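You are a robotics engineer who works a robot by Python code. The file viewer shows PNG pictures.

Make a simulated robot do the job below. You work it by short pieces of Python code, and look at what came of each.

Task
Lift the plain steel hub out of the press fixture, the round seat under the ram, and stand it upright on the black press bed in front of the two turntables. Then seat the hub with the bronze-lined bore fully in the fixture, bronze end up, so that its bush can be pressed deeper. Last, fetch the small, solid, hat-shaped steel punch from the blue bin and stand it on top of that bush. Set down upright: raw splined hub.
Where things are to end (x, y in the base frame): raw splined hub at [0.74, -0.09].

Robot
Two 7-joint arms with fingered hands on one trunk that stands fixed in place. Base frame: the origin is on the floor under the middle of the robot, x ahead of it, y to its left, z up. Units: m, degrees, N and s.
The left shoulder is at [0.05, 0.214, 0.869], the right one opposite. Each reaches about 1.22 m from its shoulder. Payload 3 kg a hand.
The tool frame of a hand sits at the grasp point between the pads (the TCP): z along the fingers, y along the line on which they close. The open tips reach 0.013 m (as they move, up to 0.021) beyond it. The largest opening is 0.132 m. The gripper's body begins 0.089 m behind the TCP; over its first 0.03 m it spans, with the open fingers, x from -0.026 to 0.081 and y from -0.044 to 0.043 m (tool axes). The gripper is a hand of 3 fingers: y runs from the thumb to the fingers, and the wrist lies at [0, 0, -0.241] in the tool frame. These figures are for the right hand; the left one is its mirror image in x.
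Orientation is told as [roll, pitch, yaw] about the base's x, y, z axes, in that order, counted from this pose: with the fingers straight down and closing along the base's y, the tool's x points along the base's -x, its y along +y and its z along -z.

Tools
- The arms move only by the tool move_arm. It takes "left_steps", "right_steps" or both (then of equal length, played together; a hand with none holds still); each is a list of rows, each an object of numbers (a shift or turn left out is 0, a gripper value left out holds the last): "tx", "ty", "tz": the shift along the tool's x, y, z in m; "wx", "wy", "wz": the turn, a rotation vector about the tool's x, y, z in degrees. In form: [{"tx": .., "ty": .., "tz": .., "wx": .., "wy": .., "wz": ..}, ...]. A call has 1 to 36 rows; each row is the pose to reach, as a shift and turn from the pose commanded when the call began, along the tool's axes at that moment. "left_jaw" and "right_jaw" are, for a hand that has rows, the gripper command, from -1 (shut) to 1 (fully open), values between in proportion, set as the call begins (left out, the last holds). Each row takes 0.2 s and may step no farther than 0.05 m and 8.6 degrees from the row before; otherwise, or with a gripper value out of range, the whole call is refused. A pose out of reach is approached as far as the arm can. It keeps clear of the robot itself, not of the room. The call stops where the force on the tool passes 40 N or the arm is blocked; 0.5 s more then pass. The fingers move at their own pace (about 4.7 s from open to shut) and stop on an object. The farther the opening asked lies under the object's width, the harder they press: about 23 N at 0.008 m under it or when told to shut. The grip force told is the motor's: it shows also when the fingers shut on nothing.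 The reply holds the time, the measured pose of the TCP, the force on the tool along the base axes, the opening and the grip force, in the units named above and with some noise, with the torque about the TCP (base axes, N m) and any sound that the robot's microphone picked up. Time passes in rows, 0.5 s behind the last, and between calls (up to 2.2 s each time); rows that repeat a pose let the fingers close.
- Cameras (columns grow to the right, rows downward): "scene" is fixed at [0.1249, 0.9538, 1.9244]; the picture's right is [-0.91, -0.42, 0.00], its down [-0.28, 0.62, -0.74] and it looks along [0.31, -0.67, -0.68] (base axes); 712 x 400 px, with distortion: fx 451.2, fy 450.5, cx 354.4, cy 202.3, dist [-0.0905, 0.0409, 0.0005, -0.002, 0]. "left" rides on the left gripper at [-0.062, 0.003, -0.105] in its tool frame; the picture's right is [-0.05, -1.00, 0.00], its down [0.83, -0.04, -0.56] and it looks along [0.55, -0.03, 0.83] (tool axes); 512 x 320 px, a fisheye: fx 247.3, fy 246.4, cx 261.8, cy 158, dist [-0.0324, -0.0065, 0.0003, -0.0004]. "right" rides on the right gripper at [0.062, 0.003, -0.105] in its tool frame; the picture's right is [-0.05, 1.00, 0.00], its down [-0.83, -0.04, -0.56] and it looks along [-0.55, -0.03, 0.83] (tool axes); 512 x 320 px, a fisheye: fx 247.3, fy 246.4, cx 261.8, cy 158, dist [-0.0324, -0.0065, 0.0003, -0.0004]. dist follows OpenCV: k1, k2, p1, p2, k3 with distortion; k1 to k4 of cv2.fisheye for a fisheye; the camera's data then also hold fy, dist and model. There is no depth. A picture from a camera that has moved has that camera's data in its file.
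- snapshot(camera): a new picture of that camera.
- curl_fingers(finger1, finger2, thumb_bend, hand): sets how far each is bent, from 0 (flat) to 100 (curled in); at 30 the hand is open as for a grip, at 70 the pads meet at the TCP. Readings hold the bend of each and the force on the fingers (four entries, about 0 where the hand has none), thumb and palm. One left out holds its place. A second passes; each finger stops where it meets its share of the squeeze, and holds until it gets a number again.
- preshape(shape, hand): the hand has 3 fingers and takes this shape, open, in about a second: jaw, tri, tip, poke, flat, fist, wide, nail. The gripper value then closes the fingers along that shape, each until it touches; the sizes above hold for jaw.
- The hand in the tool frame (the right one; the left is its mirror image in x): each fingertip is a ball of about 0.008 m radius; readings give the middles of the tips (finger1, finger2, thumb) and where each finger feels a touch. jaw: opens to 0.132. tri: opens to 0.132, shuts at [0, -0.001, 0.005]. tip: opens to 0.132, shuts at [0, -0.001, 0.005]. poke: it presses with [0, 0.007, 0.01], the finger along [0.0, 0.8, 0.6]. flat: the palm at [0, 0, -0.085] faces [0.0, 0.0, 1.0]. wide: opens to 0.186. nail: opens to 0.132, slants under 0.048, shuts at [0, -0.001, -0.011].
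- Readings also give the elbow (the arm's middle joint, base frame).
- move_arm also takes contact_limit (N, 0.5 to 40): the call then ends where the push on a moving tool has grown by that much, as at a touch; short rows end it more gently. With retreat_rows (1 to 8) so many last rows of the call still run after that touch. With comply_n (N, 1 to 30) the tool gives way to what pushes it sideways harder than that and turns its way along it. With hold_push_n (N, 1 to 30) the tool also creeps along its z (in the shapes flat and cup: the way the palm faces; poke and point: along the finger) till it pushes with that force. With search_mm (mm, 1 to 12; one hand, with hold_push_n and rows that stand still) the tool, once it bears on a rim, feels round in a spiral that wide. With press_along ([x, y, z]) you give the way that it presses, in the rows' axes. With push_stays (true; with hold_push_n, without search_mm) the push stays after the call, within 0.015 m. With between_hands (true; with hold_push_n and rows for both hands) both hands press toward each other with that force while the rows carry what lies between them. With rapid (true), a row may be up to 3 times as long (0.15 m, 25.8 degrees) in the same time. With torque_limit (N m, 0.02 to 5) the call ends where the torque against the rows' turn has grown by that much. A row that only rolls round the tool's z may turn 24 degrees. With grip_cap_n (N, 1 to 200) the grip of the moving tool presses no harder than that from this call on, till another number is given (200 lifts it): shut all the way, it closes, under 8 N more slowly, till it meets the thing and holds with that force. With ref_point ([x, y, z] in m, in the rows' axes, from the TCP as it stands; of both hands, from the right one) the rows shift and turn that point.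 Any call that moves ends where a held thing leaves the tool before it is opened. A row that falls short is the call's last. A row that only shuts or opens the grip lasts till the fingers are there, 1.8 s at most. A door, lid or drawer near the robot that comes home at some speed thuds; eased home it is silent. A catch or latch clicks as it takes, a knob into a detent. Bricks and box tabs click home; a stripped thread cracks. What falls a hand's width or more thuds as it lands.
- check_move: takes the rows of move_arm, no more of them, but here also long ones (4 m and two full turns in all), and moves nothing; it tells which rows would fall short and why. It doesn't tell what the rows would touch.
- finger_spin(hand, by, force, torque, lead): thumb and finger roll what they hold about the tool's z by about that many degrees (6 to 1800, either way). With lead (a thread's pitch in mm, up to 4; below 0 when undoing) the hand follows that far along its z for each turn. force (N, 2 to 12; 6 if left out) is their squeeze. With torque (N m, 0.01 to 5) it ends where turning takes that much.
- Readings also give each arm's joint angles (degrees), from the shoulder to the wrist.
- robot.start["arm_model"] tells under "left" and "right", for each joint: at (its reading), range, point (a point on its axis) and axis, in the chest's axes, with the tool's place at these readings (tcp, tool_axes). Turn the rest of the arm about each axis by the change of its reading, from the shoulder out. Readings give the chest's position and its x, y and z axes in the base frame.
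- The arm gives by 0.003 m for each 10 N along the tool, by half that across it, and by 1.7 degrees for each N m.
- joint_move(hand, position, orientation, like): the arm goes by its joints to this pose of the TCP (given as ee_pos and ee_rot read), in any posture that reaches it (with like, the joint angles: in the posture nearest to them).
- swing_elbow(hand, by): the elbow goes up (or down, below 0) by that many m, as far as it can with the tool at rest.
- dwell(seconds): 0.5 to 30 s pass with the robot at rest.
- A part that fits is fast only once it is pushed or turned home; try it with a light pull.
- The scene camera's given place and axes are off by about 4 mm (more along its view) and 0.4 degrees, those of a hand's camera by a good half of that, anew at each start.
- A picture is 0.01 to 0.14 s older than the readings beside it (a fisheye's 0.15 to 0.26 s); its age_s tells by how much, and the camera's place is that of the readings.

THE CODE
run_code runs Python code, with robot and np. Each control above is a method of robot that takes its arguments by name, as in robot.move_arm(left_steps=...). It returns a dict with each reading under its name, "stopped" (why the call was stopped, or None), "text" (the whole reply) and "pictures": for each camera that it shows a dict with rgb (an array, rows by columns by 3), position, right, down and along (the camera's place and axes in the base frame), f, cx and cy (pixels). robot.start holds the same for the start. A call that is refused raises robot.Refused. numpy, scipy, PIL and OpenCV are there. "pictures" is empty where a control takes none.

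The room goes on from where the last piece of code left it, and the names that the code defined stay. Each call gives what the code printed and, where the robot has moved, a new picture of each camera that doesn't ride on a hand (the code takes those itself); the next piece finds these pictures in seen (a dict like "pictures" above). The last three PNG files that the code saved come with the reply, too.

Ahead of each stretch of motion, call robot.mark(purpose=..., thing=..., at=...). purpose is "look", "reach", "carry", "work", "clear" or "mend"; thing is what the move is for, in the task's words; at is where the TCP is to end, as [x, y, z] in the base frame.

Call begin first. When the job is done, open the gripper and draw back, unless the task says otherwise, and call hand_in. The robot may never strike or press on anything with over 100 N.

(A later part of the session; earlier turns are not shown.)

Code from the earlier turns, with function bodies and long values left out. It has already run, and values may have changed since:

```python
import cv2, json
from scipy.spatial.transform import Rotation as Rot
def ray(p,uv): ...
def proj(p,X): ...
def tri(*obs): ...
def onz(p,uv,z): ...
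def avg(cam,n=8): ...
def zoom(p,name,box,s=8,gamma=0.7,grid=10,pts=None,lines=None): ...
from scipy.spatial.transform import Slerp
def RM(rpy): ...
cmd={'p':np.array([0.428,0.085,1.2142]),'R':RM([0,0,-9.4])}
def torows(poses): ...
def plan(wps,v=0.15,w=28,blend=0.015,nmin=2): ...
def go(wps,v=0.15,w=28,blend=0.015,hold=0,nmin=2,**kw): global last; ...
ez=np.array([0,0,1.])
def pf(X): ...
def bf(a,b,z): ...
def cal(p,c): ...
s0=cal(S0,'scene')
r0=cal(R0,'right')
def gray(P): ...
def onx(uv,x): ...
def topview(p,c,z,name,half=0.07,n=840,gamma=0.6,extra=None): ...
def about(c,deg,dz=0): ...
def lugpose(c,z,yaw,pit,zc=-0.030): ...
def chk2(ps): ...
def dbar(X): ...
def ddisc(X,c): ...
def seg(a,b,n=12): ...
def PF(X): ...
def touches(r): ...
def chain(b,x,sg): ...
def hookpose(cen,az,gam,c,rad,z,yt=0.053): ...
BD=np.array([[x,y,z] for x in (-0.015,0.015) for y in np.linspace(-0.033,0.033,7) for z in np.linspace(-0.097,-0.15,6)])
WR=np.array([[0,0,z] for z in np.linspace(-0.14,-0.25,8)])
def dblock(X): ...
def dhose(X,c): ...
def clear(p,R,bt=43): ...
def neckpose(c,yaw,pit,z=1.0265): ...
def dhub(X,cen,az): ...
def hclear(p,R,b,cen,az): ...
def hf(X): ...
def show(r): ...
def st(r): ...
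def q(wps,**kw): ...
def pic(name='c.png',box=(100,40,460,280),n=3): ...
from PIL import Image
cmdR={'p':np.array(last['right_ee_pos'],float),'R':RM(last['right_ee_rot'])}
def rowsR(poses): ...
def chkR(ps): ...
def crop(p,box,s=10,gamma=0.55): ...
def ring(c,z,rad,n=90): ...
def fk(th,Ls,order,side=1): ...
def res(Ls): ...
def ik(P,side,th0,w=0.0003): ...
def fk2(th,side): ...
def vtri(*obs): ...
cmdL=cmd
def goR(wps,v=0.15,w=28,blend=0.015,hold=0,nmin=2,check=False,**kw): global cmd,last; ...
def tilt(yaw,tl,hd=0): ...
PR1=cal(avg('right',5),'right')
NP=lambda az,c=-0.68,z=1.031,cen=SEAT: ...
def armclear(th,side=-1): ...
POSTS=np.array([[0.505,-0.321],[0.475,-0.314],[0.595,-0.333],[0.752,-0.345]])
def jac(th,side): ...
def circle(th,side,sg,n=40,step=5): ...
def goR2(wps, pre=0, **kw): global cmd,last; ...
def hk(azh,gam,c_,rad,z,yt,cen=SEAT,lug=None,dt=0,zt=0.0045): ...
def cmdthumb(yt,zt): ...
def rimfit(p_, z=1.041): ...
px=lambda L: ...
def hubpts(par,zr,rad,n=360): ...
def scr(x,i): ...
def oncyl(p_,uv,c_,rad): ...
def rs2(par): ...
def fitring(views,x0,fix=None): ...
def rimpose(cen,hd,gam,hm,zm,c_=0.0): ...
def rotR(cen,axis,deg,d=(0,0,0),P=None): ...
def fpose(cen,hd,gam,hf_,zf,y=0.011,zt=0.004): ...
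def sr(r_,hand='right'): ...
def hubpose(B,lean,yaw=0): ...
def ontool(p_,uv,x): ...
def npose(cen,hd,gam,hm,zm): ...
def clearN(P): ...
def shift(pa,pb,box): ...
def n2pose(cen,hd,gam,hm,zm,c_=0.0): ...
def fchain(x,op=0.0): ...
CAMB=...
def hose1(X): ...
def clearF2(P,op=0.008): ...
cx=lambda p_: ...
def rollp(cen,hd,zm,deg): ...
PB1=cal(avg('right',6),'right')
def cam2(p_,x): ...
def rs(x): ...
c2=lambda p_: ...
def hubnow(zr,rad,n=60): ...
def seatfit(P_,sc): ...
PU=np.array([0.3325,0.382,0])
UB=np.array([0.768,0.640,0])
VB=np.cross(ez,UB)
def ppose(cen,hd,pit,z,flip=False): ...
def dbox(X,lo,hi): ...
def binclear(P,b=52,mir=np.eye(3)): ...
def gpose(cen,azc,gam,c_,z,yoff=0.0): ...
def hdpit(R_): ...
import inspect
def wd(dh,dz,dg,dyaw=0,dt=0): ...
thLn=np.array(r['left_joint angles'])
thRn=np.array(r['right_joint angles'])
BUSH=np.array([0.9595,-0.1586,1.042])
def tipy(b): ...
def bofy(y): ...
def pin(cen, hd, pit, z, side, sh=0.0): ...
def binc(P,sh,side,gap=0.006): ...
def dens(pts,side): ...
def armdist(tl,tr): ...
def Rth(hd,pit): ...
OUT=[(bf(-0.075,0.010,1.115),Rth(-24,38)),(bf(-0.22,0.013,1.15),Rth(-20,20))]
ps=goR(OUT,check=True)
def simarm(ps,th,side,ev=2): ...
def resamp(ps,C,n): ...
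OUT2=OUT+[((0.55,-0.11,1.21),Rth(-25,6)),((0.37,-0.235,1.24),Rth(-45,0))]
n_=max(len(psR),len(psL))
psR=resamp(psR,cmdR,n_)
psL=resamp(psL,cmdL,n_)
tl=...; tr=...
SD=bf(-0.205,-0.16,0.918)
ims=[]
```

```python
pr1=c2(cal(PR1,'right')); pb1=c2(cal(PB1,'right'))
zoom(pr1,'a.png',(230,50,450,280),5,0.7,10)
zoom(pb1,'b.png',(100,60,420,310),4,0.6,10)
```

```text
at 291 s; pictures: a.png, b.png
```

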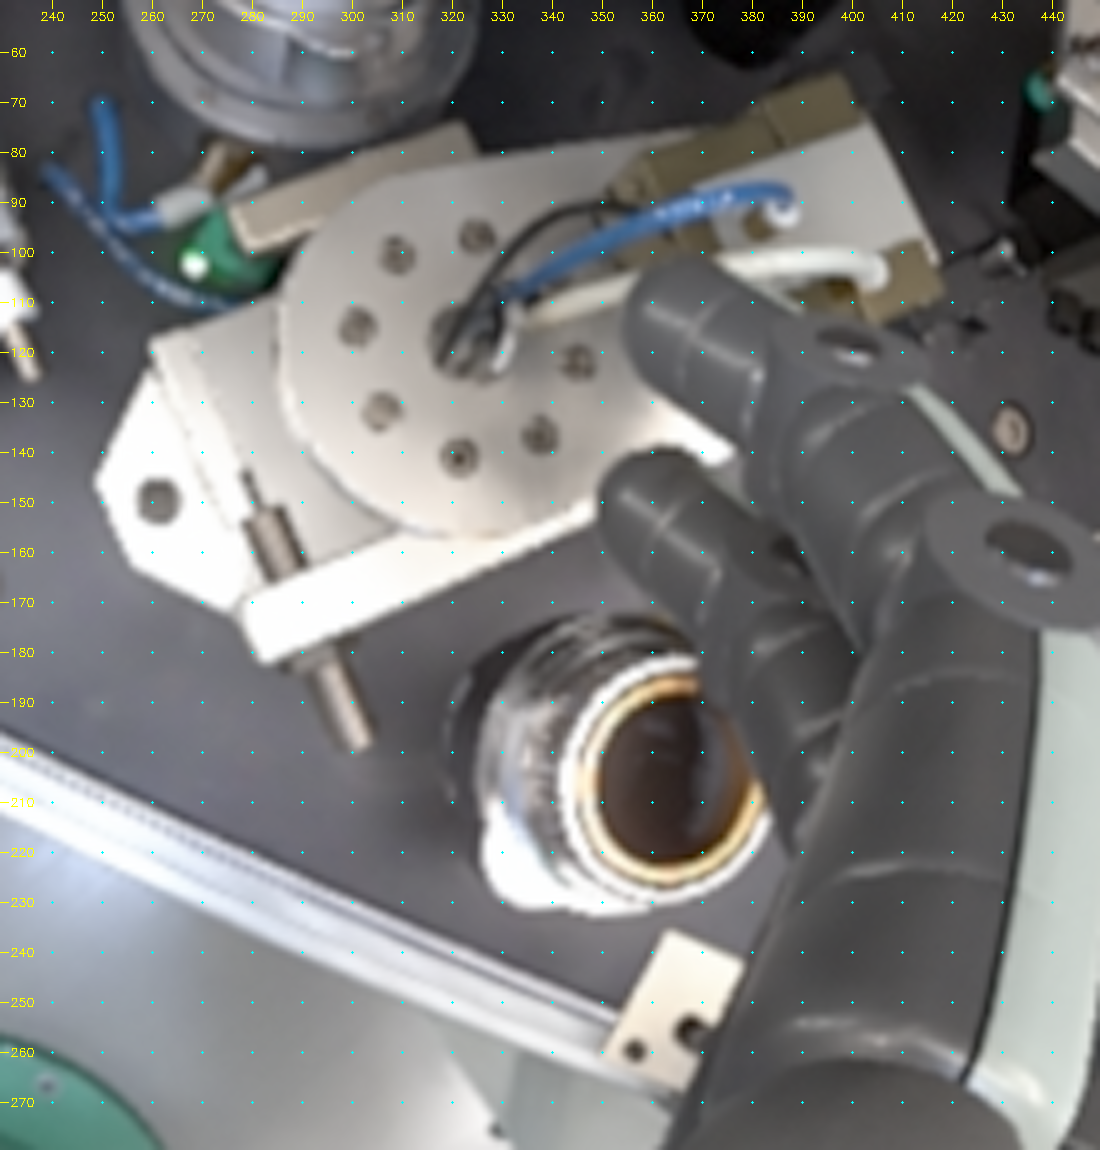

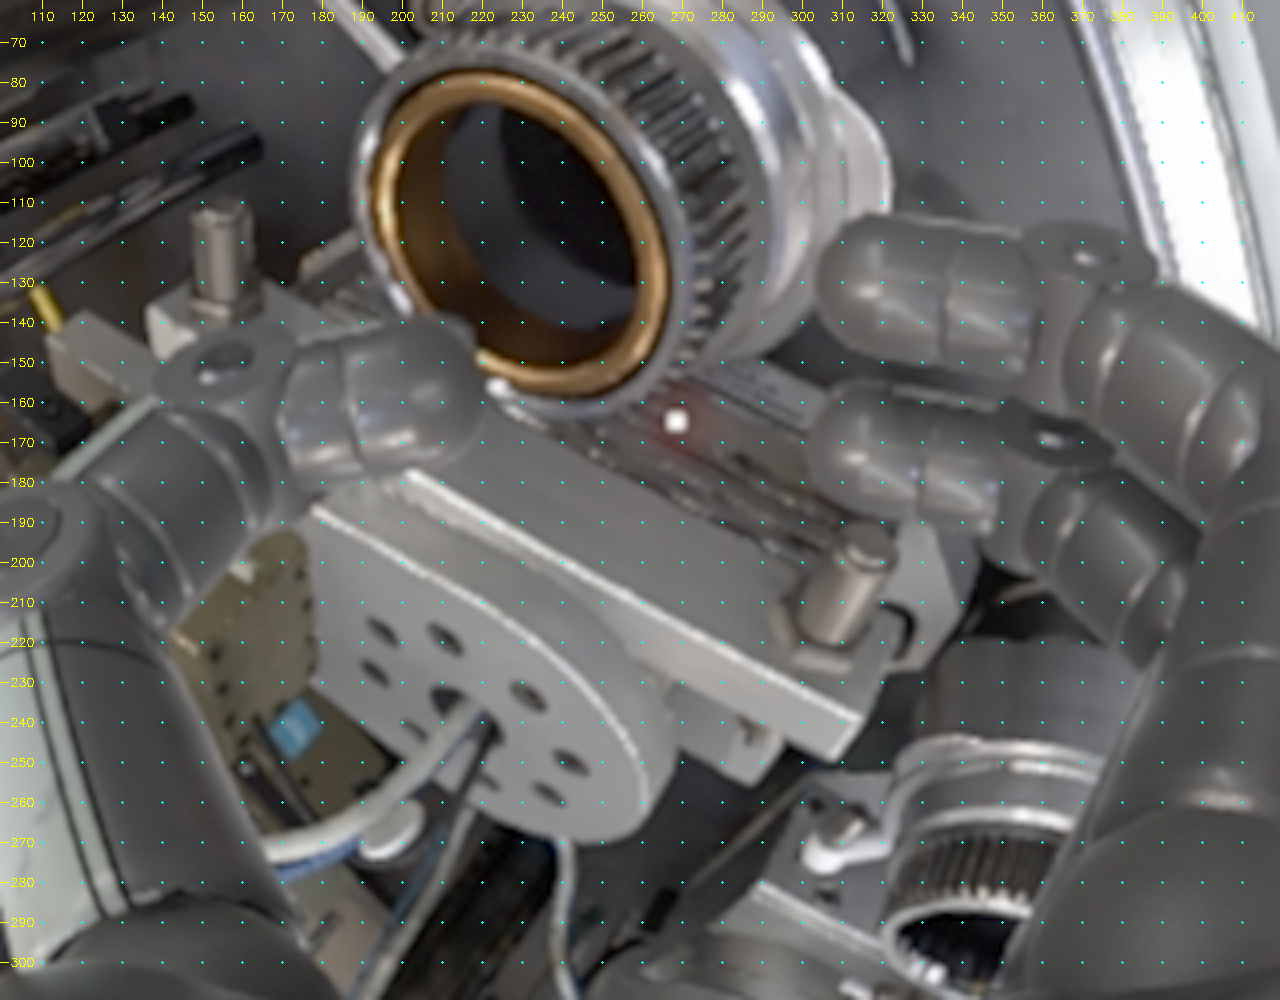

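```python
def tr2(u1,u2):
    o1,d1=ray(pr1,u1); o2,d2=ray(pb1,u2); s_=np.linalg.lstsq(np.c_[d1,-d2],o2-o1,rcond=None)[0]; a_,b_=o1+s_[0]*d1,o2+s_[1]*d2
    return pf((a_+b_)/2),round(1000*np.linalg.norm(a_-b_),1)
print('plate corner',tr2((282,182),(314.5,240)),'stud',tr2((301,198),(316.5,197)),'disc',tr2((323,118),(216,239)))
print('plate edge',pf(onz(pr1,(348,153),1.024)),pf(onz(pb1,(137,137),1.024)),'arm',[pf(onz(pr1,u_,1.039)) for u_ in [(350,147),(418,108),(400,65)]])
print('lip',[pf(onz(pr1,u_,0.925)) for u_ in [(232,197),(352,250)]],'bracket',[pf(onz(pr1,u_,0.935)) for u_ in [(363,236),(378,242),(351,261)]])
print(PF(np.c_[POSTS,np.zeros(len(POSTS))]).round(3)); print(CAMB.min(0),CAMB.max(0),BD.min(0),BD.max(0),WR[[0,-1]])
```

```text
plate corner (array([-0.2099, -0.0761,  1.0264]), np.float64(0.9)) stud (array([-0.2176, -0.1083,  1.0141]), np.float64(0.9)) disc (array([-0.1201, -0.0854,  1.0417]), np.float64(1.9))
plate edge [-0.1394 -0.1373  1.024 ] [-0.0655 -0.1959  1.024 ] arm [array([-0.1351, -0.1323,  1.039 ]), array([-0.0332, -0.2087,  1.039 ]), array([ 0.0145, -0.161 ,  1.039 ])]
lip [array([-0.2676, -0.0241,  0.925 ]), array([-0.2641, -0.254 ,  0.925 ])] bracket [array([-0.2328, -0.2554,  0.935 ]), array([-0.2318, -0.2903,  0.935 ]), array([-0.2815, -0.2581,  0.935 ])]
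[[-0.379 -0.295  0.   ]
 [-0.409 -0.298  0.   ]
 [-0.289 -0.278  0.   ]
 [-0.137 -0.241  0.   ]]
[ 0.052 -0.018 -0.135] [ 0.092  0.024 -0.089] [-0.015 -0.033 -0.15 ] [ 0.015  0.033 -0.097] [[ 0.    0.   -0.14]
 [ 0.    0.   -0.25]]
at 291 s; pictures: none, as the robot has not moved
```

```python
SD=bf(-0.215,-0.19,0.918); print(SD)
OUT2=OUT+[((0.55,-0.11,1.21),Rth(-25,6)),((0.38,-0.20,1.25),Rth(-45,0)),((0.345,-0.30,1.26),Rth(-60,0))]
psR=goR(OUT2,v=0.16,blend=0.03,check=True)
RG=tilt(15,9,15); PG0=np.r_[PU[:2],0.927]
psL=plan([((0.39,0.31,1.19),(3,-8,-20)),(PG0+np.array([-0.01,-0.003,0.15]),RG)],0.15,28,0.03,2)
n_=max(len(psR),len(psL)); psR=resamp(psR,cmdR,n_); psL=resamp(psL,cmdL,n_)
print(robot.check_move(left_steps=torows(psL),right_steps=rowsR(psR))['text'])
tl,tr=thLn.copy(),thRn.copy()
for i,(a_,b_) in enumerate(zip(psL,psR)):
    tl,e1=ik(a_,1,tl,1e-4); tr,e2=ik(b_,-1,tr,1e-4)
    Sx=b_[0]+np.vstack([CAMB,fchain(0,0.008)*[1,-1,1],fchain(0.012,0.008)])@b_[1].T
    if i%3==2 or i==n_-1: print(round(e1*1000),tl.round(),round(e2*1000),tr.round(),round(armdist(tl,tr),3),armclear(tr,-1),np.linalg.norm(Sx[:,None,:2]-POSTS[None],axis=2).min().round(3))
for P_ in [(np.r_[SD[:2],0.945],tilt(-10,9,-10)),(np.r_[SD[:2],1.0],tilt(-10,14,-25)),pin(SD,-33,54,0.943,1),pin(BUSH,-22,54,1.09,1)]:
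    o=ik(P_,1,[-30,15,0,10,0,30,90],1e-5); print(o[1].round(4),o[0].round(),armclear(o[0],1),armdist(o[0],tr))
print('right of curtain',[ (u_,[onz(r0,u_,z_).round(2) for z_ in (1.0,1.15)]) for u_ in [(120,95),(40,135),(95,135)]])
```

```text
[ 0.69351496 -0.27238246  0.918     ]
26 every row is in reach
every row is in reach
left fingertips at the last pose, as now bent (base frame): [[0.315, 0.453, 1.073], [0.292, 0.447, 1.069], [0.342, 0.306, 1.072]]
right fingertips at the last pose, as now bent (base frame): [[0.319, -0.281, 1.269], [0.34, -0.269, 1.269], [0.359, -0.326, 1.27]]
0 [ 5.  0. -0. 19. 12. 32. -3.] 0 [ -45.   21.   18.   -1.  -35.   27. -153.] 0.242 (array([261., 251., 280., 265.]), 124, 208) 0.164
0 [ 9. -1. -2. 20. 13. 31.  7.] 0 [ -53.   17.   20.    0.  -40.   31. -156.] 0.278 (array([264., 254., 285., 278.]), 129, 265) 0.174
0 [14. -2. -3. 21. 14. 31. 16.] 0 [ -61.   13.   22.    1.  -47.   34. -154.] 0.32 (array([257., 246., 279., 292.]), 164, 316) 0.189
0 [18. -3. -4. 22. 14. 30. 25.] 0 [ -73.    6.   25.    5.  -65.   36. -142.] 0.367 (array([222., 206., 252., 302.]), 212, 367) 0.155
0 [23. -4. -5. 23. 15. 30. 34.] 0 [ -72.    0.   24.   10.  -66.   39. -127.] 0.409 (array([191., 170., 237., 324.]), 268, 422) 0.124
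0 [28. -4. -6. 24. 16. 30. 42.] 0 [ -54.   -2.   19.   15.  -48.   39. -116.] 0.41 (array([178., 158., 229., 350.]), 322, 475) 0.092
0 [33. -6. -7. 27. 18. 27. 48.] 0 [ -36.   -3.   14.   17.  -32.   39. -112.] 0.397 (array([168., 144., 243., 387.]), 373, 520) 0.085
0 [38. -6. -8. 30. 21. 24. 53.] 0 [ -14.   -4.   10.   18.  -22.   39. -117.] 0.371 (array([158., 127., 248., 404.]), 387, 548) 0.086
0 [40. -6. -9. 31. 22. 23. 54.] 0 [  -6.   -4.    9.   18.  -20.   39. -120.] 0.36 (array([161., 131., 252., 409.]), 387, 557) 0.107
0.0 [-39.  23.  -0.   1.  -4.  33. 118.] (array([131., 144.,  90., 116.]), 219, 109) 0.21595589206764557
0.0 [-38.  21.  -0.   3.  -3.  30. 118.] (array([138., 150.,  97., 134.]), 203, 162) 0.2195054136014061
0.0 [-33.  12.  -7.  24.   2.  -3.  90.] (array([143., 153., 142., 237.]), 399, 174) 0.22123764012691188
0.0 [-23.  22.   0.   4.  -1.  16.  77.] (array([320., 325., 297., 250.]), 167, 160) 0.36172269305554045
right of curtain [((120, 95), [array([ 0.37, -0.47,  1.  ]), array([ 0.35, -0.36,  1.15])]), ((40, 135), [array([ 0.37, -0.76,  1.  ]), array([ 0.35, -0.53,  1.15])]), ((95, 135), [array([ 0.42, -0.57,  1.  ]), array([ 0.38, -0.42,  1.15])])]
at 291 s; pictures: scene
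```

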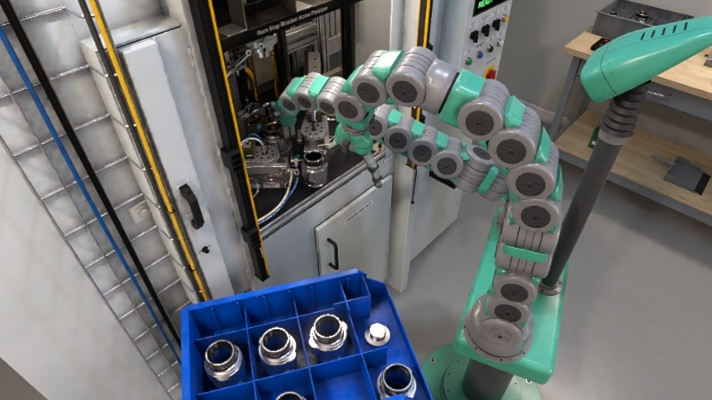

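```python
robot.mark(purpose='reach',thing='hat-shaped steel punch',at=[float(v_) for v_ in PG0])
r=robot.move_arm(left_steps=torows(psL),right_steps=rowsR(psR),left_jaw=2*0.056/0.132-1)
if r['stopped']:
    cmdL['p']=np.array(r['left_ee_pos']);cmdL['R']=RM(r['left_ee_rot']);cmdR['p']=np.array(r['right_ee_pos']);cmdR['R']=RM(r['right_ee_rot'])
else:
    cmdL['p'],cmdL['R']=psL[-1]; cmdR['p'],cmdR['R']=psR[-1]
print(cmd is cmdL)
sr(r); AZ=15; CEN=PU[:2].copy(); sr(r,'left')
def shot(cam,name='l.png',n=6):
    p_=avg(cam,n); Image.fromarray(np.clip(255*(p_['rgb']/255)**0.75,0,255).astype(np.uint8)).resize((1280,800),Image.BICUBIC).save(name); return p_
PP1=shot('left'); SS1=avg('scene',8)
```

```text
True
t 296.1 stop None [0.3431, -0.2998, 1.2576] [0.6, -0.1, 29.8] gam 0.6 err [-1.8  0.7 -2.4] [ 0.4 -0.5 -0.2]
  F [-0.2  0.6 -0.9] None T [-0.   -0.01  0.01] ff [0.0, 0.0, 0.1, 0.1, 0.0, 0.1] grip 0.1 open 0.0389 bend [62.0, 62.0, 43.0] []
    [-0.5022  0.4117  1.269 ] [ 0.0281 -0.0111] None
    [-0.4897  0.3919  1.2686] [ 0.0279 -0.0107] None
    [-0.4467  0.4326  1.2698] [-0.0301 -0.0125] None
  joints [-11.5, -4.2, 11.5, 18.3, -25.0, 39.5, -115.4] (array([160., 130., 251., 408.]), 386, 554)
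t 296.1 stop None [0.3216, 0.3792, 1.0755] [0.0, -9.3, 15.2] gam 0.0 err [-0.8 -0.4 -1.5] [0.  0.3 0.2]
  F [-0.4 -0.7 -0.5] None T [-0.01 -0.01 -0.01] ff [0.1, 0.0, 0.1, 0.0, 0.0, 0.0] grip 0.0 open 0.0562 bend [53.0, 53.0, 53.0] []
    [ 0.0012 -0.036   1.0722] [0.0358 0.0053] None
    [-0.0217 -0.0362  1.068 ] [0.0361 0.0057] None
    [-0.0106  0.0374  1.0711] [-0.0375  0.0044] None
  joints [39.9, -6.3, -9.0, 31.1, 23.4, 22.9, 53.0] (array([636., 611., 704., 825.]), 661, 800)
at 296 s; pictures: scene, l.png
```

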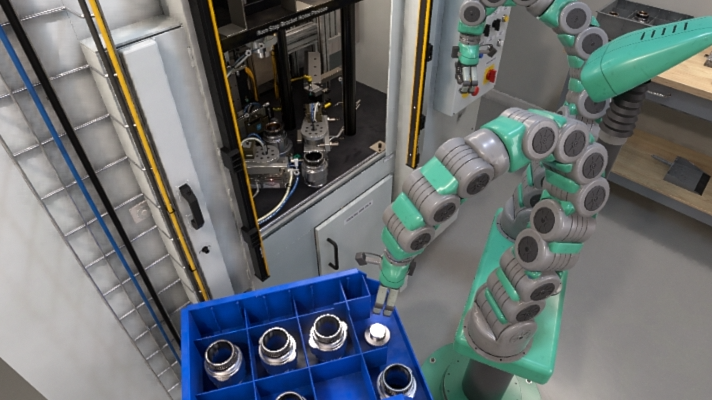

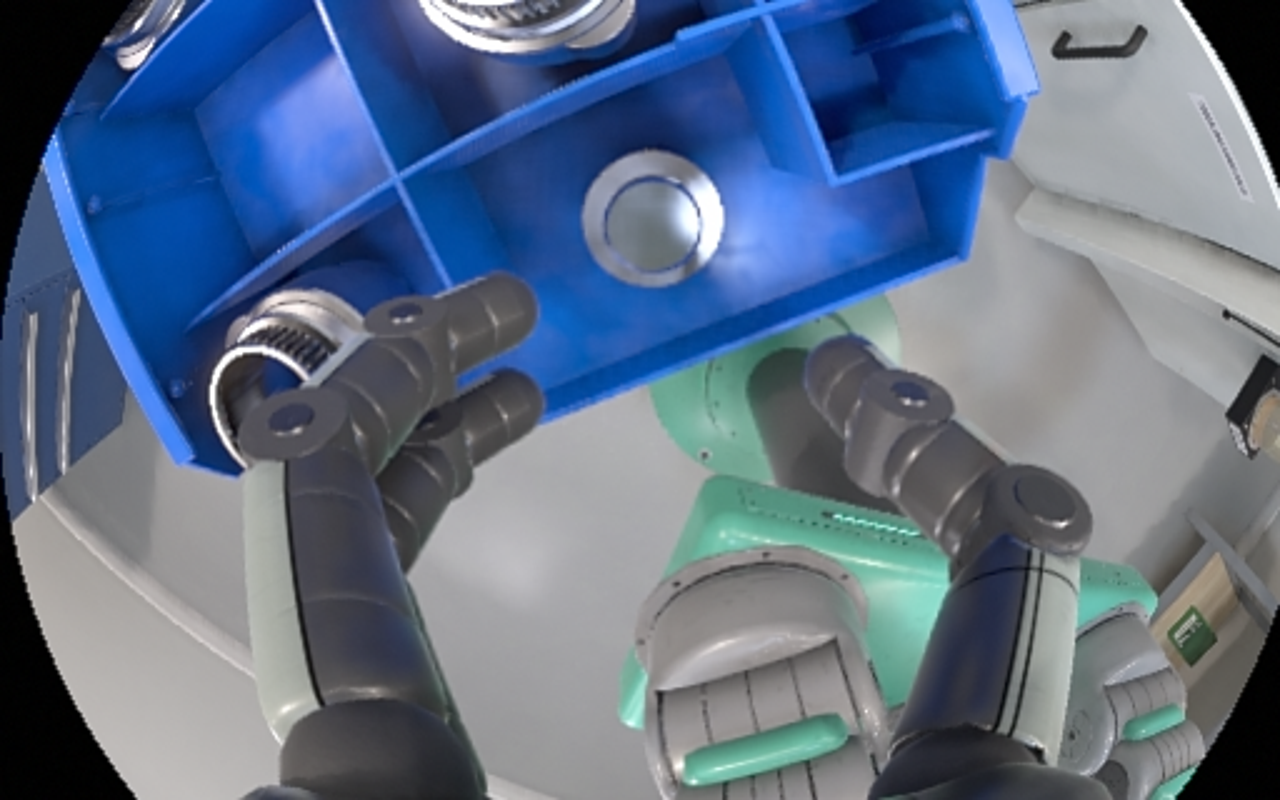

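```python
pp1=cal(PP1,'left'); ss1=cal(SS1,'scene')
zoom(pp1,'a.png',(225,52,297,122),14,0.9,5)
zoom(s0,'b.png',(345,288,405,378),12,1.0,5)
zoom(pp1,'c.png',(140,0,420,180),4,0.7,10)
```

```text
at 296 s; pictures: a.png, b.png, c.png
```

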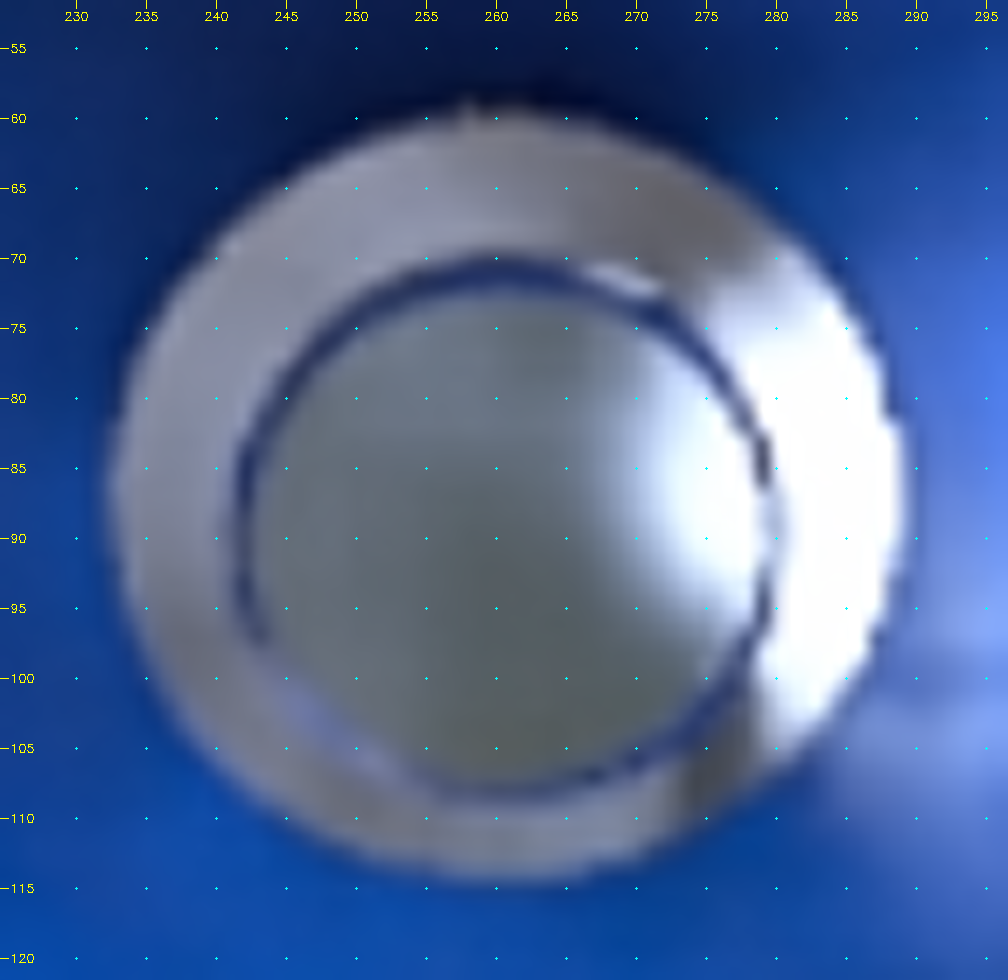

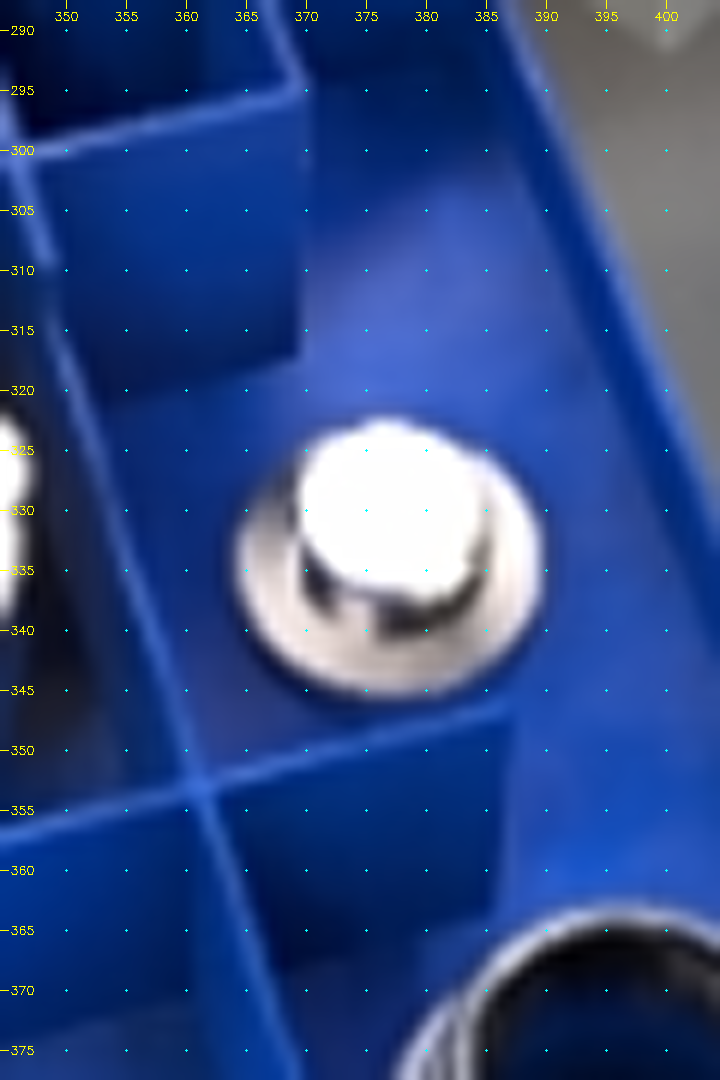

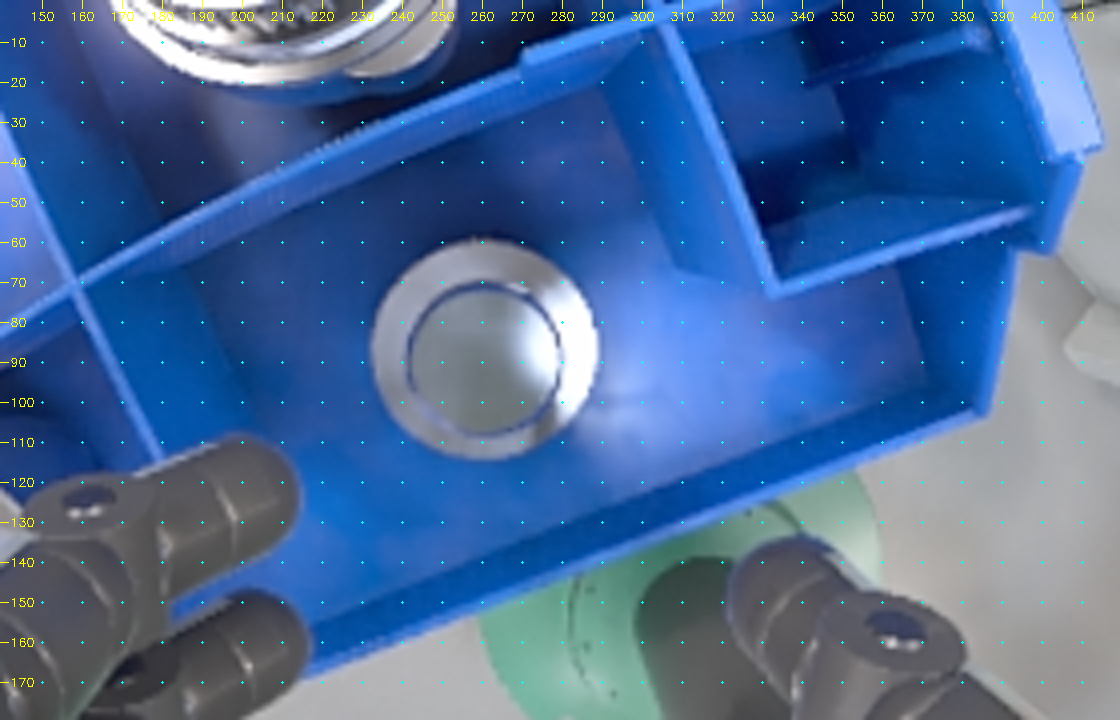

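```python
print('crown',tri((pp1,(260.7,89.8)),(s0,(376.9,329.6))))
print('brim',tri((pp1,(260.7,87.2)),(s0,(376.9,334.6))))
for nm_,u1,u2 in [('Rdiv top',(332.5,72.5),(369.5,295.3)),('Rdiv foot',(308,66.5),(369.3,317.2)),('cross R',(304.5,5),(345.7,300.5)),('cross L',(158.5,70.5),(361,353)),('L foot',(186.5,66),(366,367.5))]:
    X_,e_=tri((pp1,u1),(s0,u2)); print(nm_,X_,e_,((X_-PU)@np.array([UB,VB,ez]).T).round(4))
brim1=[(260.5,59.8),(240.5,68.3),(232.5,87),(240.5,106.3),(260.5,114.7),(281,105.3),(289,88),(281.5,69.3)]
cr1=[(260.5,70.7),(247,76),(241.4,89.5),(247.5,104),(260.5,109),(274.5,103.5),(279.9,89.5),(274.5,76)]
for z_ in (0.905,0.91,0.915): print(fitring([(pp1,brim1)],[0.33,0.38,z_,0.03],{2:z_}))
for z_ in (0.925,0.933): print(fitring([(pp1,cr1)],[0.33,0.38,z_,0.03],{2:z_}))
p_=np.array(r['left_ee_pos']);R_=RM(r['left_ee_rot']); tips_=p_+np.array(r['left_fingertips'])@R_.T
print(proj(pp1,tips_),proj(ss1,tips_))
zoom(ss1,'b.png',(350,270,410,350),12,0.7,5,proj(ss1,tips_))
```

```text
crown (array([0.3286, 0.3857, 0.9412]), [0.0, 0.0])
brim (array([0.3279, 0.3855, 0.9179]), [0.0, 0.0])
Rdiv top [0.3693 0.3412 1.005 ] [0.0004, 0.0004] [ 0.0022 -0.0549  1.005 ]
Rdiv foot [0.3673 0.3421 0.9106] [0.0, 0.0] [ 0.0012 -0.0529  0.9106]
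cross R [0.4139 0.3792 1.0054] [0.0017, 0.0017] [ 0.0607 -0.0542  1.0054]
cross L [0.3288 0.4804 0.9827] [0.0007, 0.0007] [0.0601 0.0779 0.9827]
L foot [0.3233 0.4744 0.9066] [0.0042, 0.0042] [0.0521 0.0769 0.9066]
(array([0.3255, 0.3849, 0.905 , 0.0327]), np.float64(0.5))
(array([0.3262, 0.3851, 0.91  , 0.0321]), np.float64(0.49))
(array([0.327 , 0.3854, 0.915 , 0.0315]), np.float64(0.48))
(array([0.3259, 0.3849, 0.925 , 0.0212]), np.float64(0.49))
(array([0.3271, 0.3853, 0.933 , 0.0206]), np.float64(0.47))
[[199.55137665 121.33269312]
 [202.71229696 158.59460518]
 [337.70199871 148.19843453]] [[374.95866993 309.97978298]
 [385.12735453 312.51034727]
 [384.23403583 284.64947775]]
at 296 s; pictures: b.png
```

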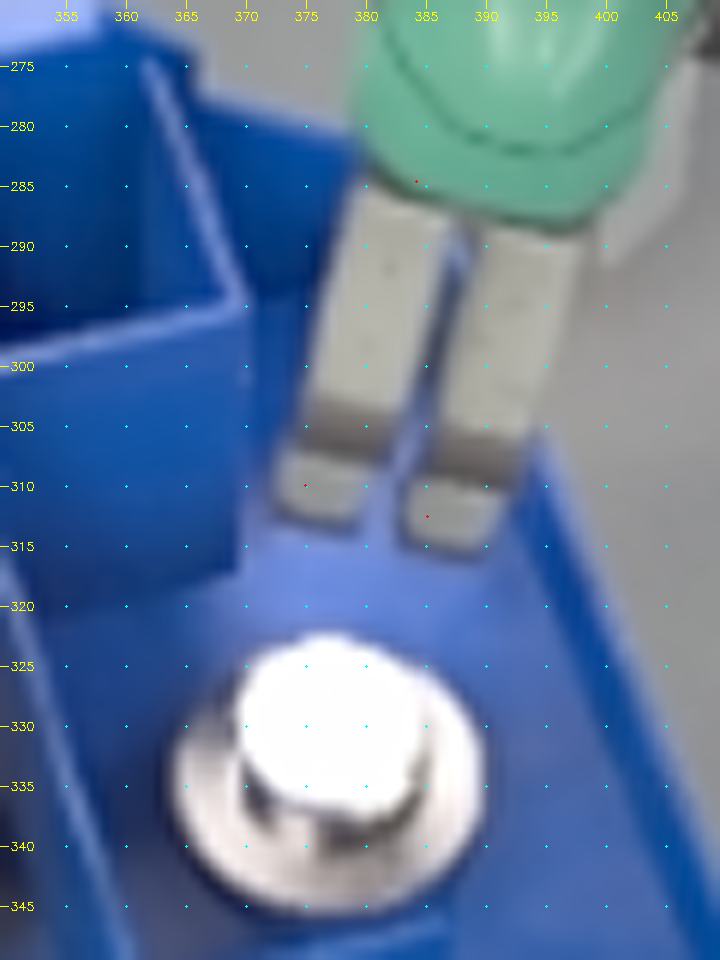

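```python
PC=np.array([0.3285,0.3857]); CEN=PC.copy()
def g3(c_,z_,R_): return np.r_[c_[:2],z_]-R_@np.array([0,0.0006,0.005])
chk2([(g3(PC,0.975,RG),RG),(g3(PC,0.928,RG),RG)])
r=go([(g3(PC,0.972,RG),RG)],v=0.12); sr(r,'left')
PP2=shot('left'); pp2=cal(PP2,'left')
zoom(pp2,'a.png',(205,55,320,170),9,0.9,5,np.vstack([proj(pp2,ring(PC,0.941,0.02,40)),proj(pp2,ring(PC,0.918,0.031,40))]))
```

```text
every row is in reach
stopped: None t 298.0
   left_ee_pos [0.3273, 0.3835, 0.9753]
   left_ee_rot [-0.1, -9.2, 15.0]
   left_force [0.2, -0.7, 0.6]
   left_wrist_torque [0.02, -0.01, 0.0]
   left_opening 0.0562
   left_grasp_force 0.1
   left_shape jaw
   left_bend [53.0, 53.0, 53.0]
   left_finger forces [0.0, 0.0, 0.0, 0.0, 0.0, 0.1]
   left_fingertips [[-0.0119, 0.0358, 0.0053], [0.0114, 0.0361, 0.0057], [0.0002, -0.0375, 0.0044]]
   left_joint angles [35.1, -4.3, -7.2, 35.3, 24.8, 15.3, 51.3]
   left_elbow [0.1587, 0.238, 1.4255]
   cmd [0.3279 0.3849 0.9769] [ 0. -9. 15.]
t 298.0 stop None [0.3273, 0.3835, 0.9753] [-0.1, -9.2, 15.0] gam -0.1 err [-0.9  1.2 -1.6] [-0.1  0.2 -0. ]
  F [0.  0.7 0.6] None T [0.02 0.01 0.  ] ff [0.0, 0.0, 0.0, 0.0, 0.0, 0.1] grip 0.1 open 0.0562 bend [53.0, 53.0, 53.0] []
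    [ 0.0109 -0.034   0.9719] [0.0358 0.0053] None
    [-0.0121 -0.0343  0.9678] [0.0361 0.0057] None
    [-0.0012  0.0393  0.971 ] [-0.0375  0.0044] None
  joints [35.1, -4.3, -7.2, 35.3, 24.8, 15.3, 51.3] (array([650., 626., 717., 830.]), 678, 786)
at 298 s; pictures: scene, l.png, a.png
```

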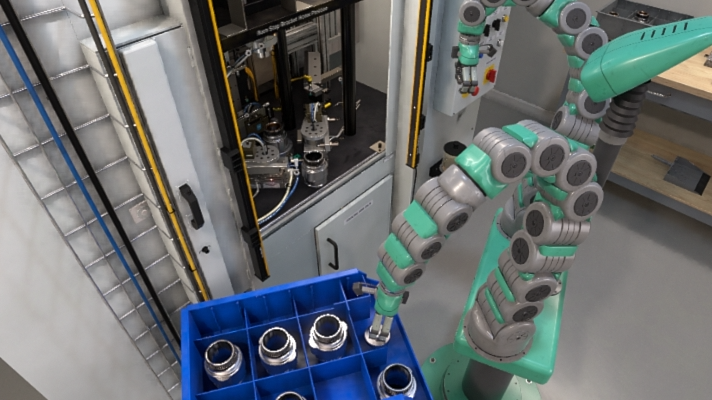

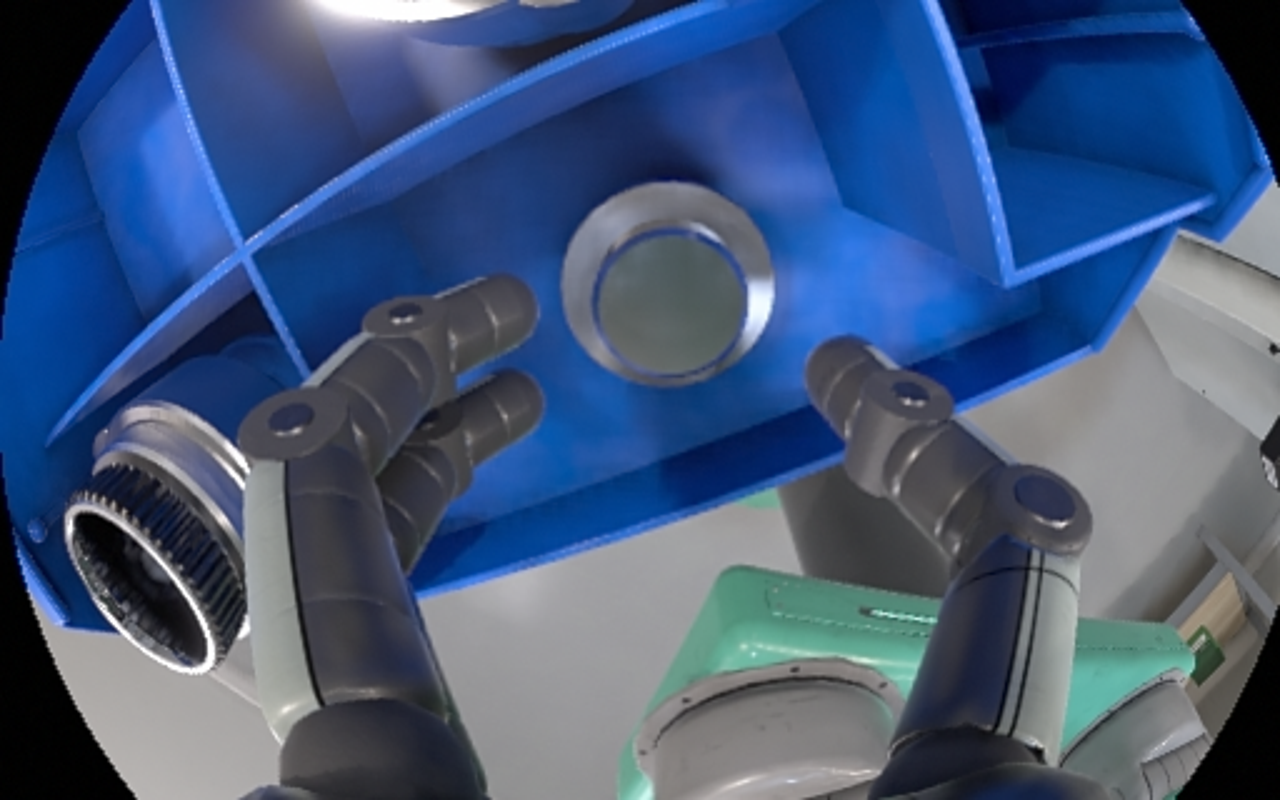

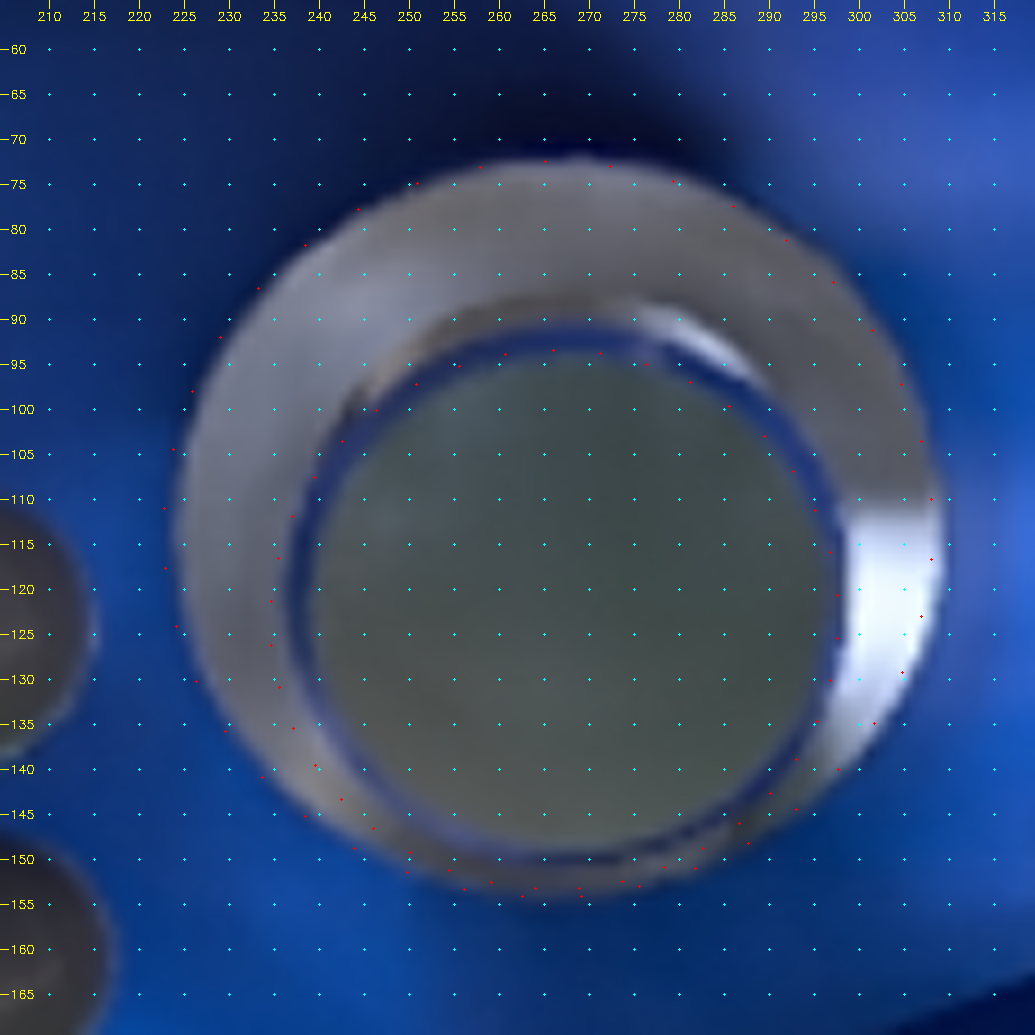

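```python
brim2=[(267,72),(245,77.7),(230,91.5),(223.8,113),(231,137),(247,149.5),(266,154.5),(290,146.5),(304,131),(309.2,115),(303.5,93),(288,78)]
cr2=[(267,90.5),(248,97),(239,109),(236.3,121),(241.5,138),(255,148.7),(268,151),(284,146.5),(295,135.5),(298.8,120),(294,104),(285,95)]
print(fitring([(pp1,brim1),(pp2,brim2)],[0.33,0.38,0.92,0.03]),fitring([(pp1,cr1),(pp2,cr2)],[0.33,0.38,0.94,0.02]))
top1=[(260.5,72.3),(248,77.3),(243,89.5),(260.5,107.5),(273,102.8),(278.3,89.5),(273,77.3)]
top2=[(267,93.7),(250,99),(241.3,110),(239,121),(243.5,137),(256,146.7),(268,149),(283,144.7),(293,134),(296.3,120),(292,105.5),(283,97.3)]
print(fitring([(pp1,top1),(pp2,top2)],[0.33,0.38,0.94,0.02]))
print(tri((pp2,(267.7,121.3)),(s0,(376.9,329.6)),(pp1,(260.7,89.8))))
```

```text
(array([0.3269, 0.3848, 0.9111, 0.0321]), np.float64(0.98)) (array([0.3276, 0.3846, 0.932 , 0.021 ]), np.float64(1.56))
(array([0.3277, 0.3847, 0.9332, 0.0191]), np.float64(1.44))
(array([0.3291, 0.3852, 0.9394]), [0.0011, 0.0005, 0.0009])
at 298 s; pictures: none, as the robot has not moved
```

```python
PC=np.array([0.3281,0.3848]); CEN=PC.copy()
OFFL=np.array([0.0006,0.0013,0.0016])
r=go([(g3(PC,0.927,RG)+OFFL,RG)],v=0.05,contact_limit=4); sr(r,'left')
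PP3=shot('left'); pp3=cal(PP3,'left')
zoom(pp3,'a.png',(195,75,345,215),7,0.9,10,np.vstack([proj(pp3,ring(PC,0.935,0.019,40)),proj(pp3,ring(PC,0.913,0.0318,40))]))
```

```text
stopped: None t 300.6
   left_ee_pos [0.3282, 0.3854, 0.9331]
   left_ee_rot [0.0, -9.2, 15.0]
   left_force [-0.4, 0.1, -0.4]
   left_wrist_torque [-0.03, 0.01, -0.02]
   left_opening 0.0562
   left_grasp_force 0.0
   left_shape jaw
   left_bend [53.0, 53.0, 53.0]
   left_finger forces [0.1, 0.1, 0.0, 0.0, 0.0, 0.1]
   left_fingertips [[-0.0119, 0.0358, 0.0053], [0.0114, 0.0361, 0.0057], [0.0002, -0.0375, 0.0044]]
   left_joint angles [34.6, -2.9, -1.0, 36.7, 9.4, 11.1, 62.7]
   left_elbow [0.1609, 0.2836, 1.4095]
   cmd [0.3281 0.3853 0.9335] [ 0. -9. 15.]
t 300.6 stop None [0.3282, 0.3854, 0.9331] [0.0, -9.2, 15.0] gam 0.0 err [ 0.1 -0.1 -0.4] [0.  0.2 0. ]
  F [-0.4 -0.2 -0.4] None T [-0.03 -0.02 -0.02] ff [0.1, 0.1, 0.0, 0.0, 0.0, 0.1] grip 0.0 open 0.0562 bend [53.0, 53.0, 53.0] []
    [ 0.0128 -0.0364  0.9298] [0.0358 0.0053] None
    [-0.0101 -0.0367  0.9257] [0.0361 0.0057] None
    [0.0008 0.0369 0.9287] [-0.0375  0.0044] None
  joints [34.6, -2.9, -1.0, 36.7, 9.4, 11.1, 62.7] (array([692., 669., 754., 852.]), 687, 782)
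at 301 s; pictures: scene, l.png, a.png
```

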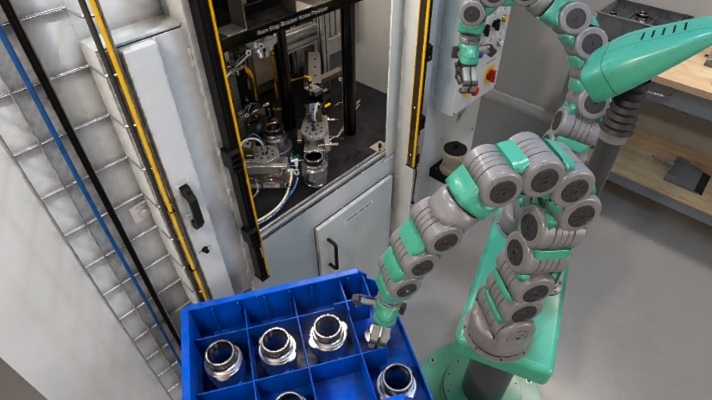

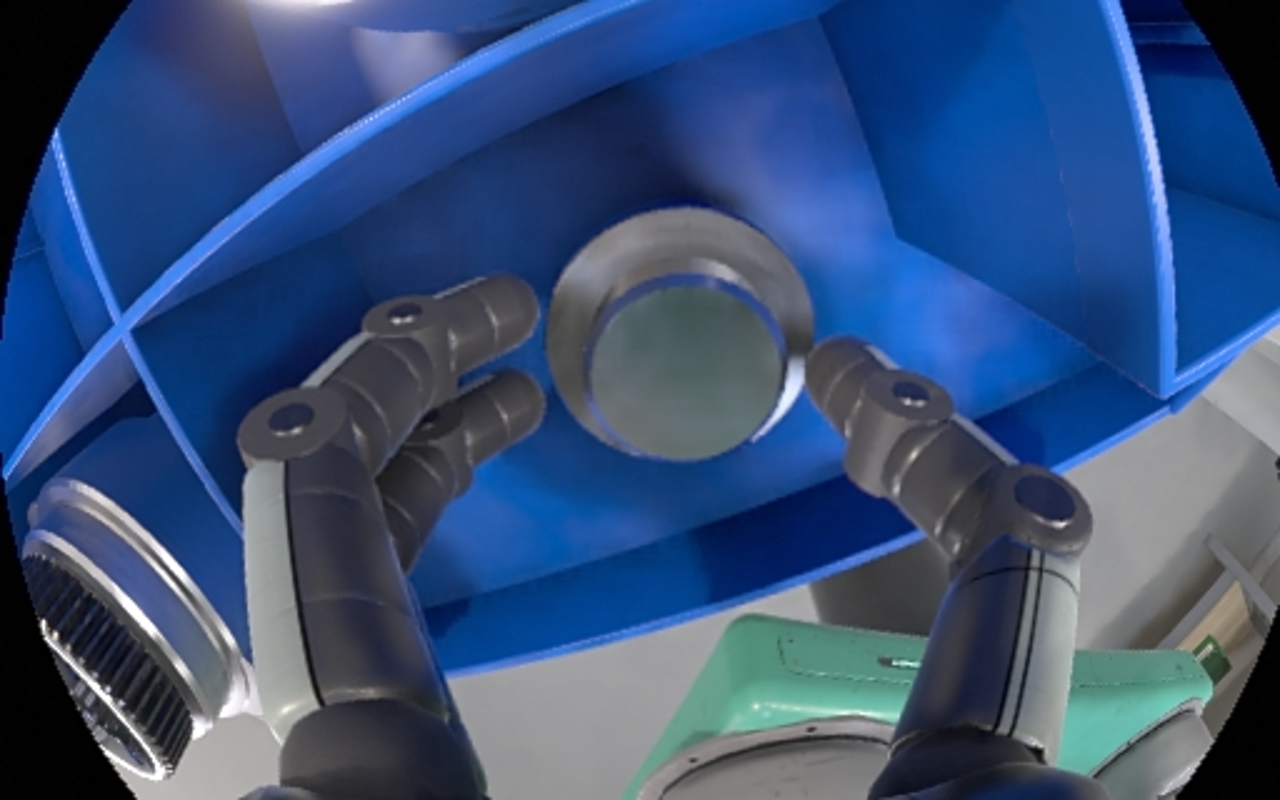

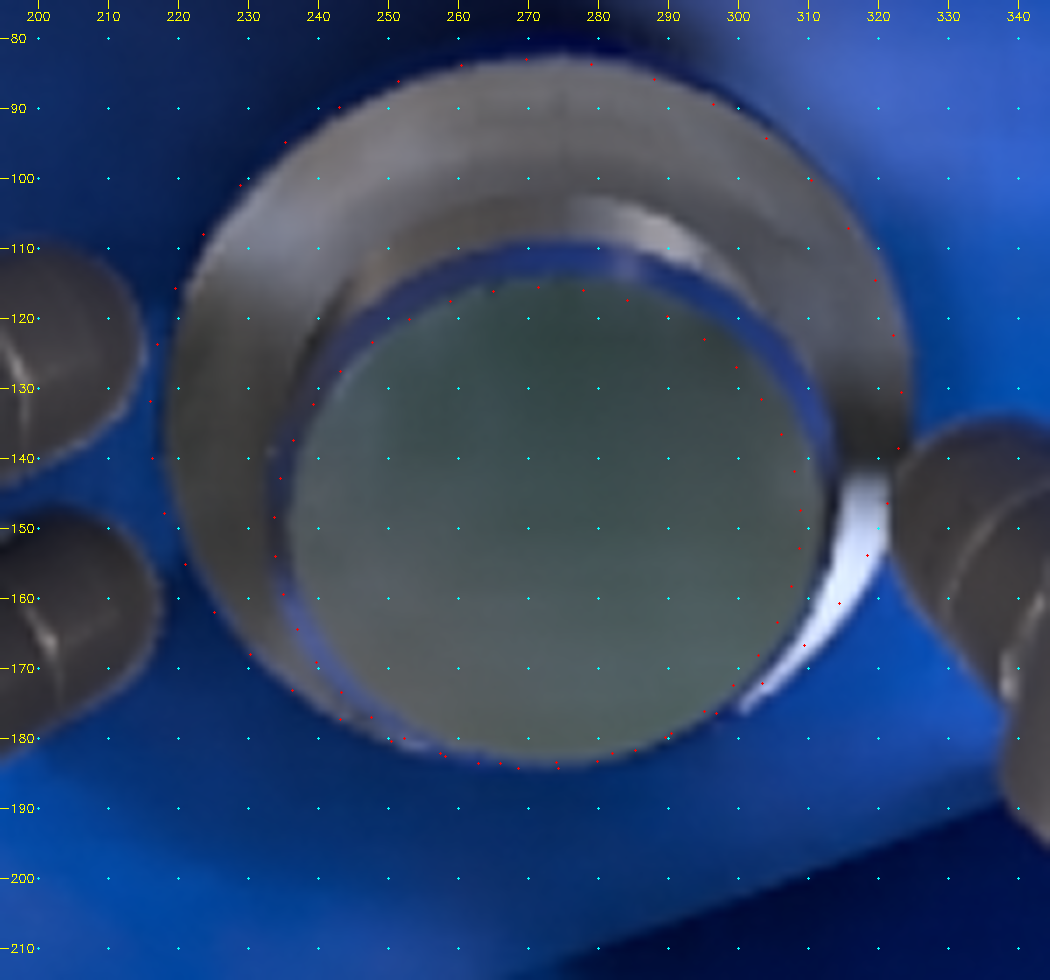

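```python
brim3=[(274,82),(250,87),(230,102),(220,119),(217.7,135),(223,157),(237,173),(310,168),(325,130),(317,105),(300,90)]
top3=[(274,113.3),(255,119),(241,132),(235.7,150),(241,168),(254,180),(274,184),(295,178),(308,164),(312,147),(306,129),(292,117)]
cr3=[(274,108.7),(255,113.7),(240,126),(232.7,147),(238,168),(314,143),(308,125),(294,113)]
f1=fitring([(pp1,brim1),(pp2,brim2),(pp3,brim3)],[0.33,0.38,0.92,0.03]); f2=fitring([(pp1,cr1),(pp2,cr2),(pp3,cr3)],[0.33,0.38,0.94,0.02]); f3=fitring([(pp1,top1),(pp2,top2),(pp3,top3)],[0.33,0.38,0.94,0.02])
print(f1,f2,f3)
base3=[(274,102.5),(257,105.5),(246,113),(290,106),(300,113)]
print(fitring([(pp3,base3)],[0.33,0.38,0.92,0.02],{0:f2[0][0],1:f2[0][1],3:f2[0][3]}))
```

```text
(array([0.3273, 0.3843, 0.9113, 0.0322]), np.float64(1.65)) (array([0.3275, 0.3841, 0.9303, 0.0213]), np.float64(2.2)) (array([0.3286, 0.3844, 0.9353, 0.019 ]), np.float64(2.05))
(array([0.3276, 0.384 , 0.9124, 0.0214]), np.float64(1.02))
at 301 s; pictures: none, as the robot has not moved
```

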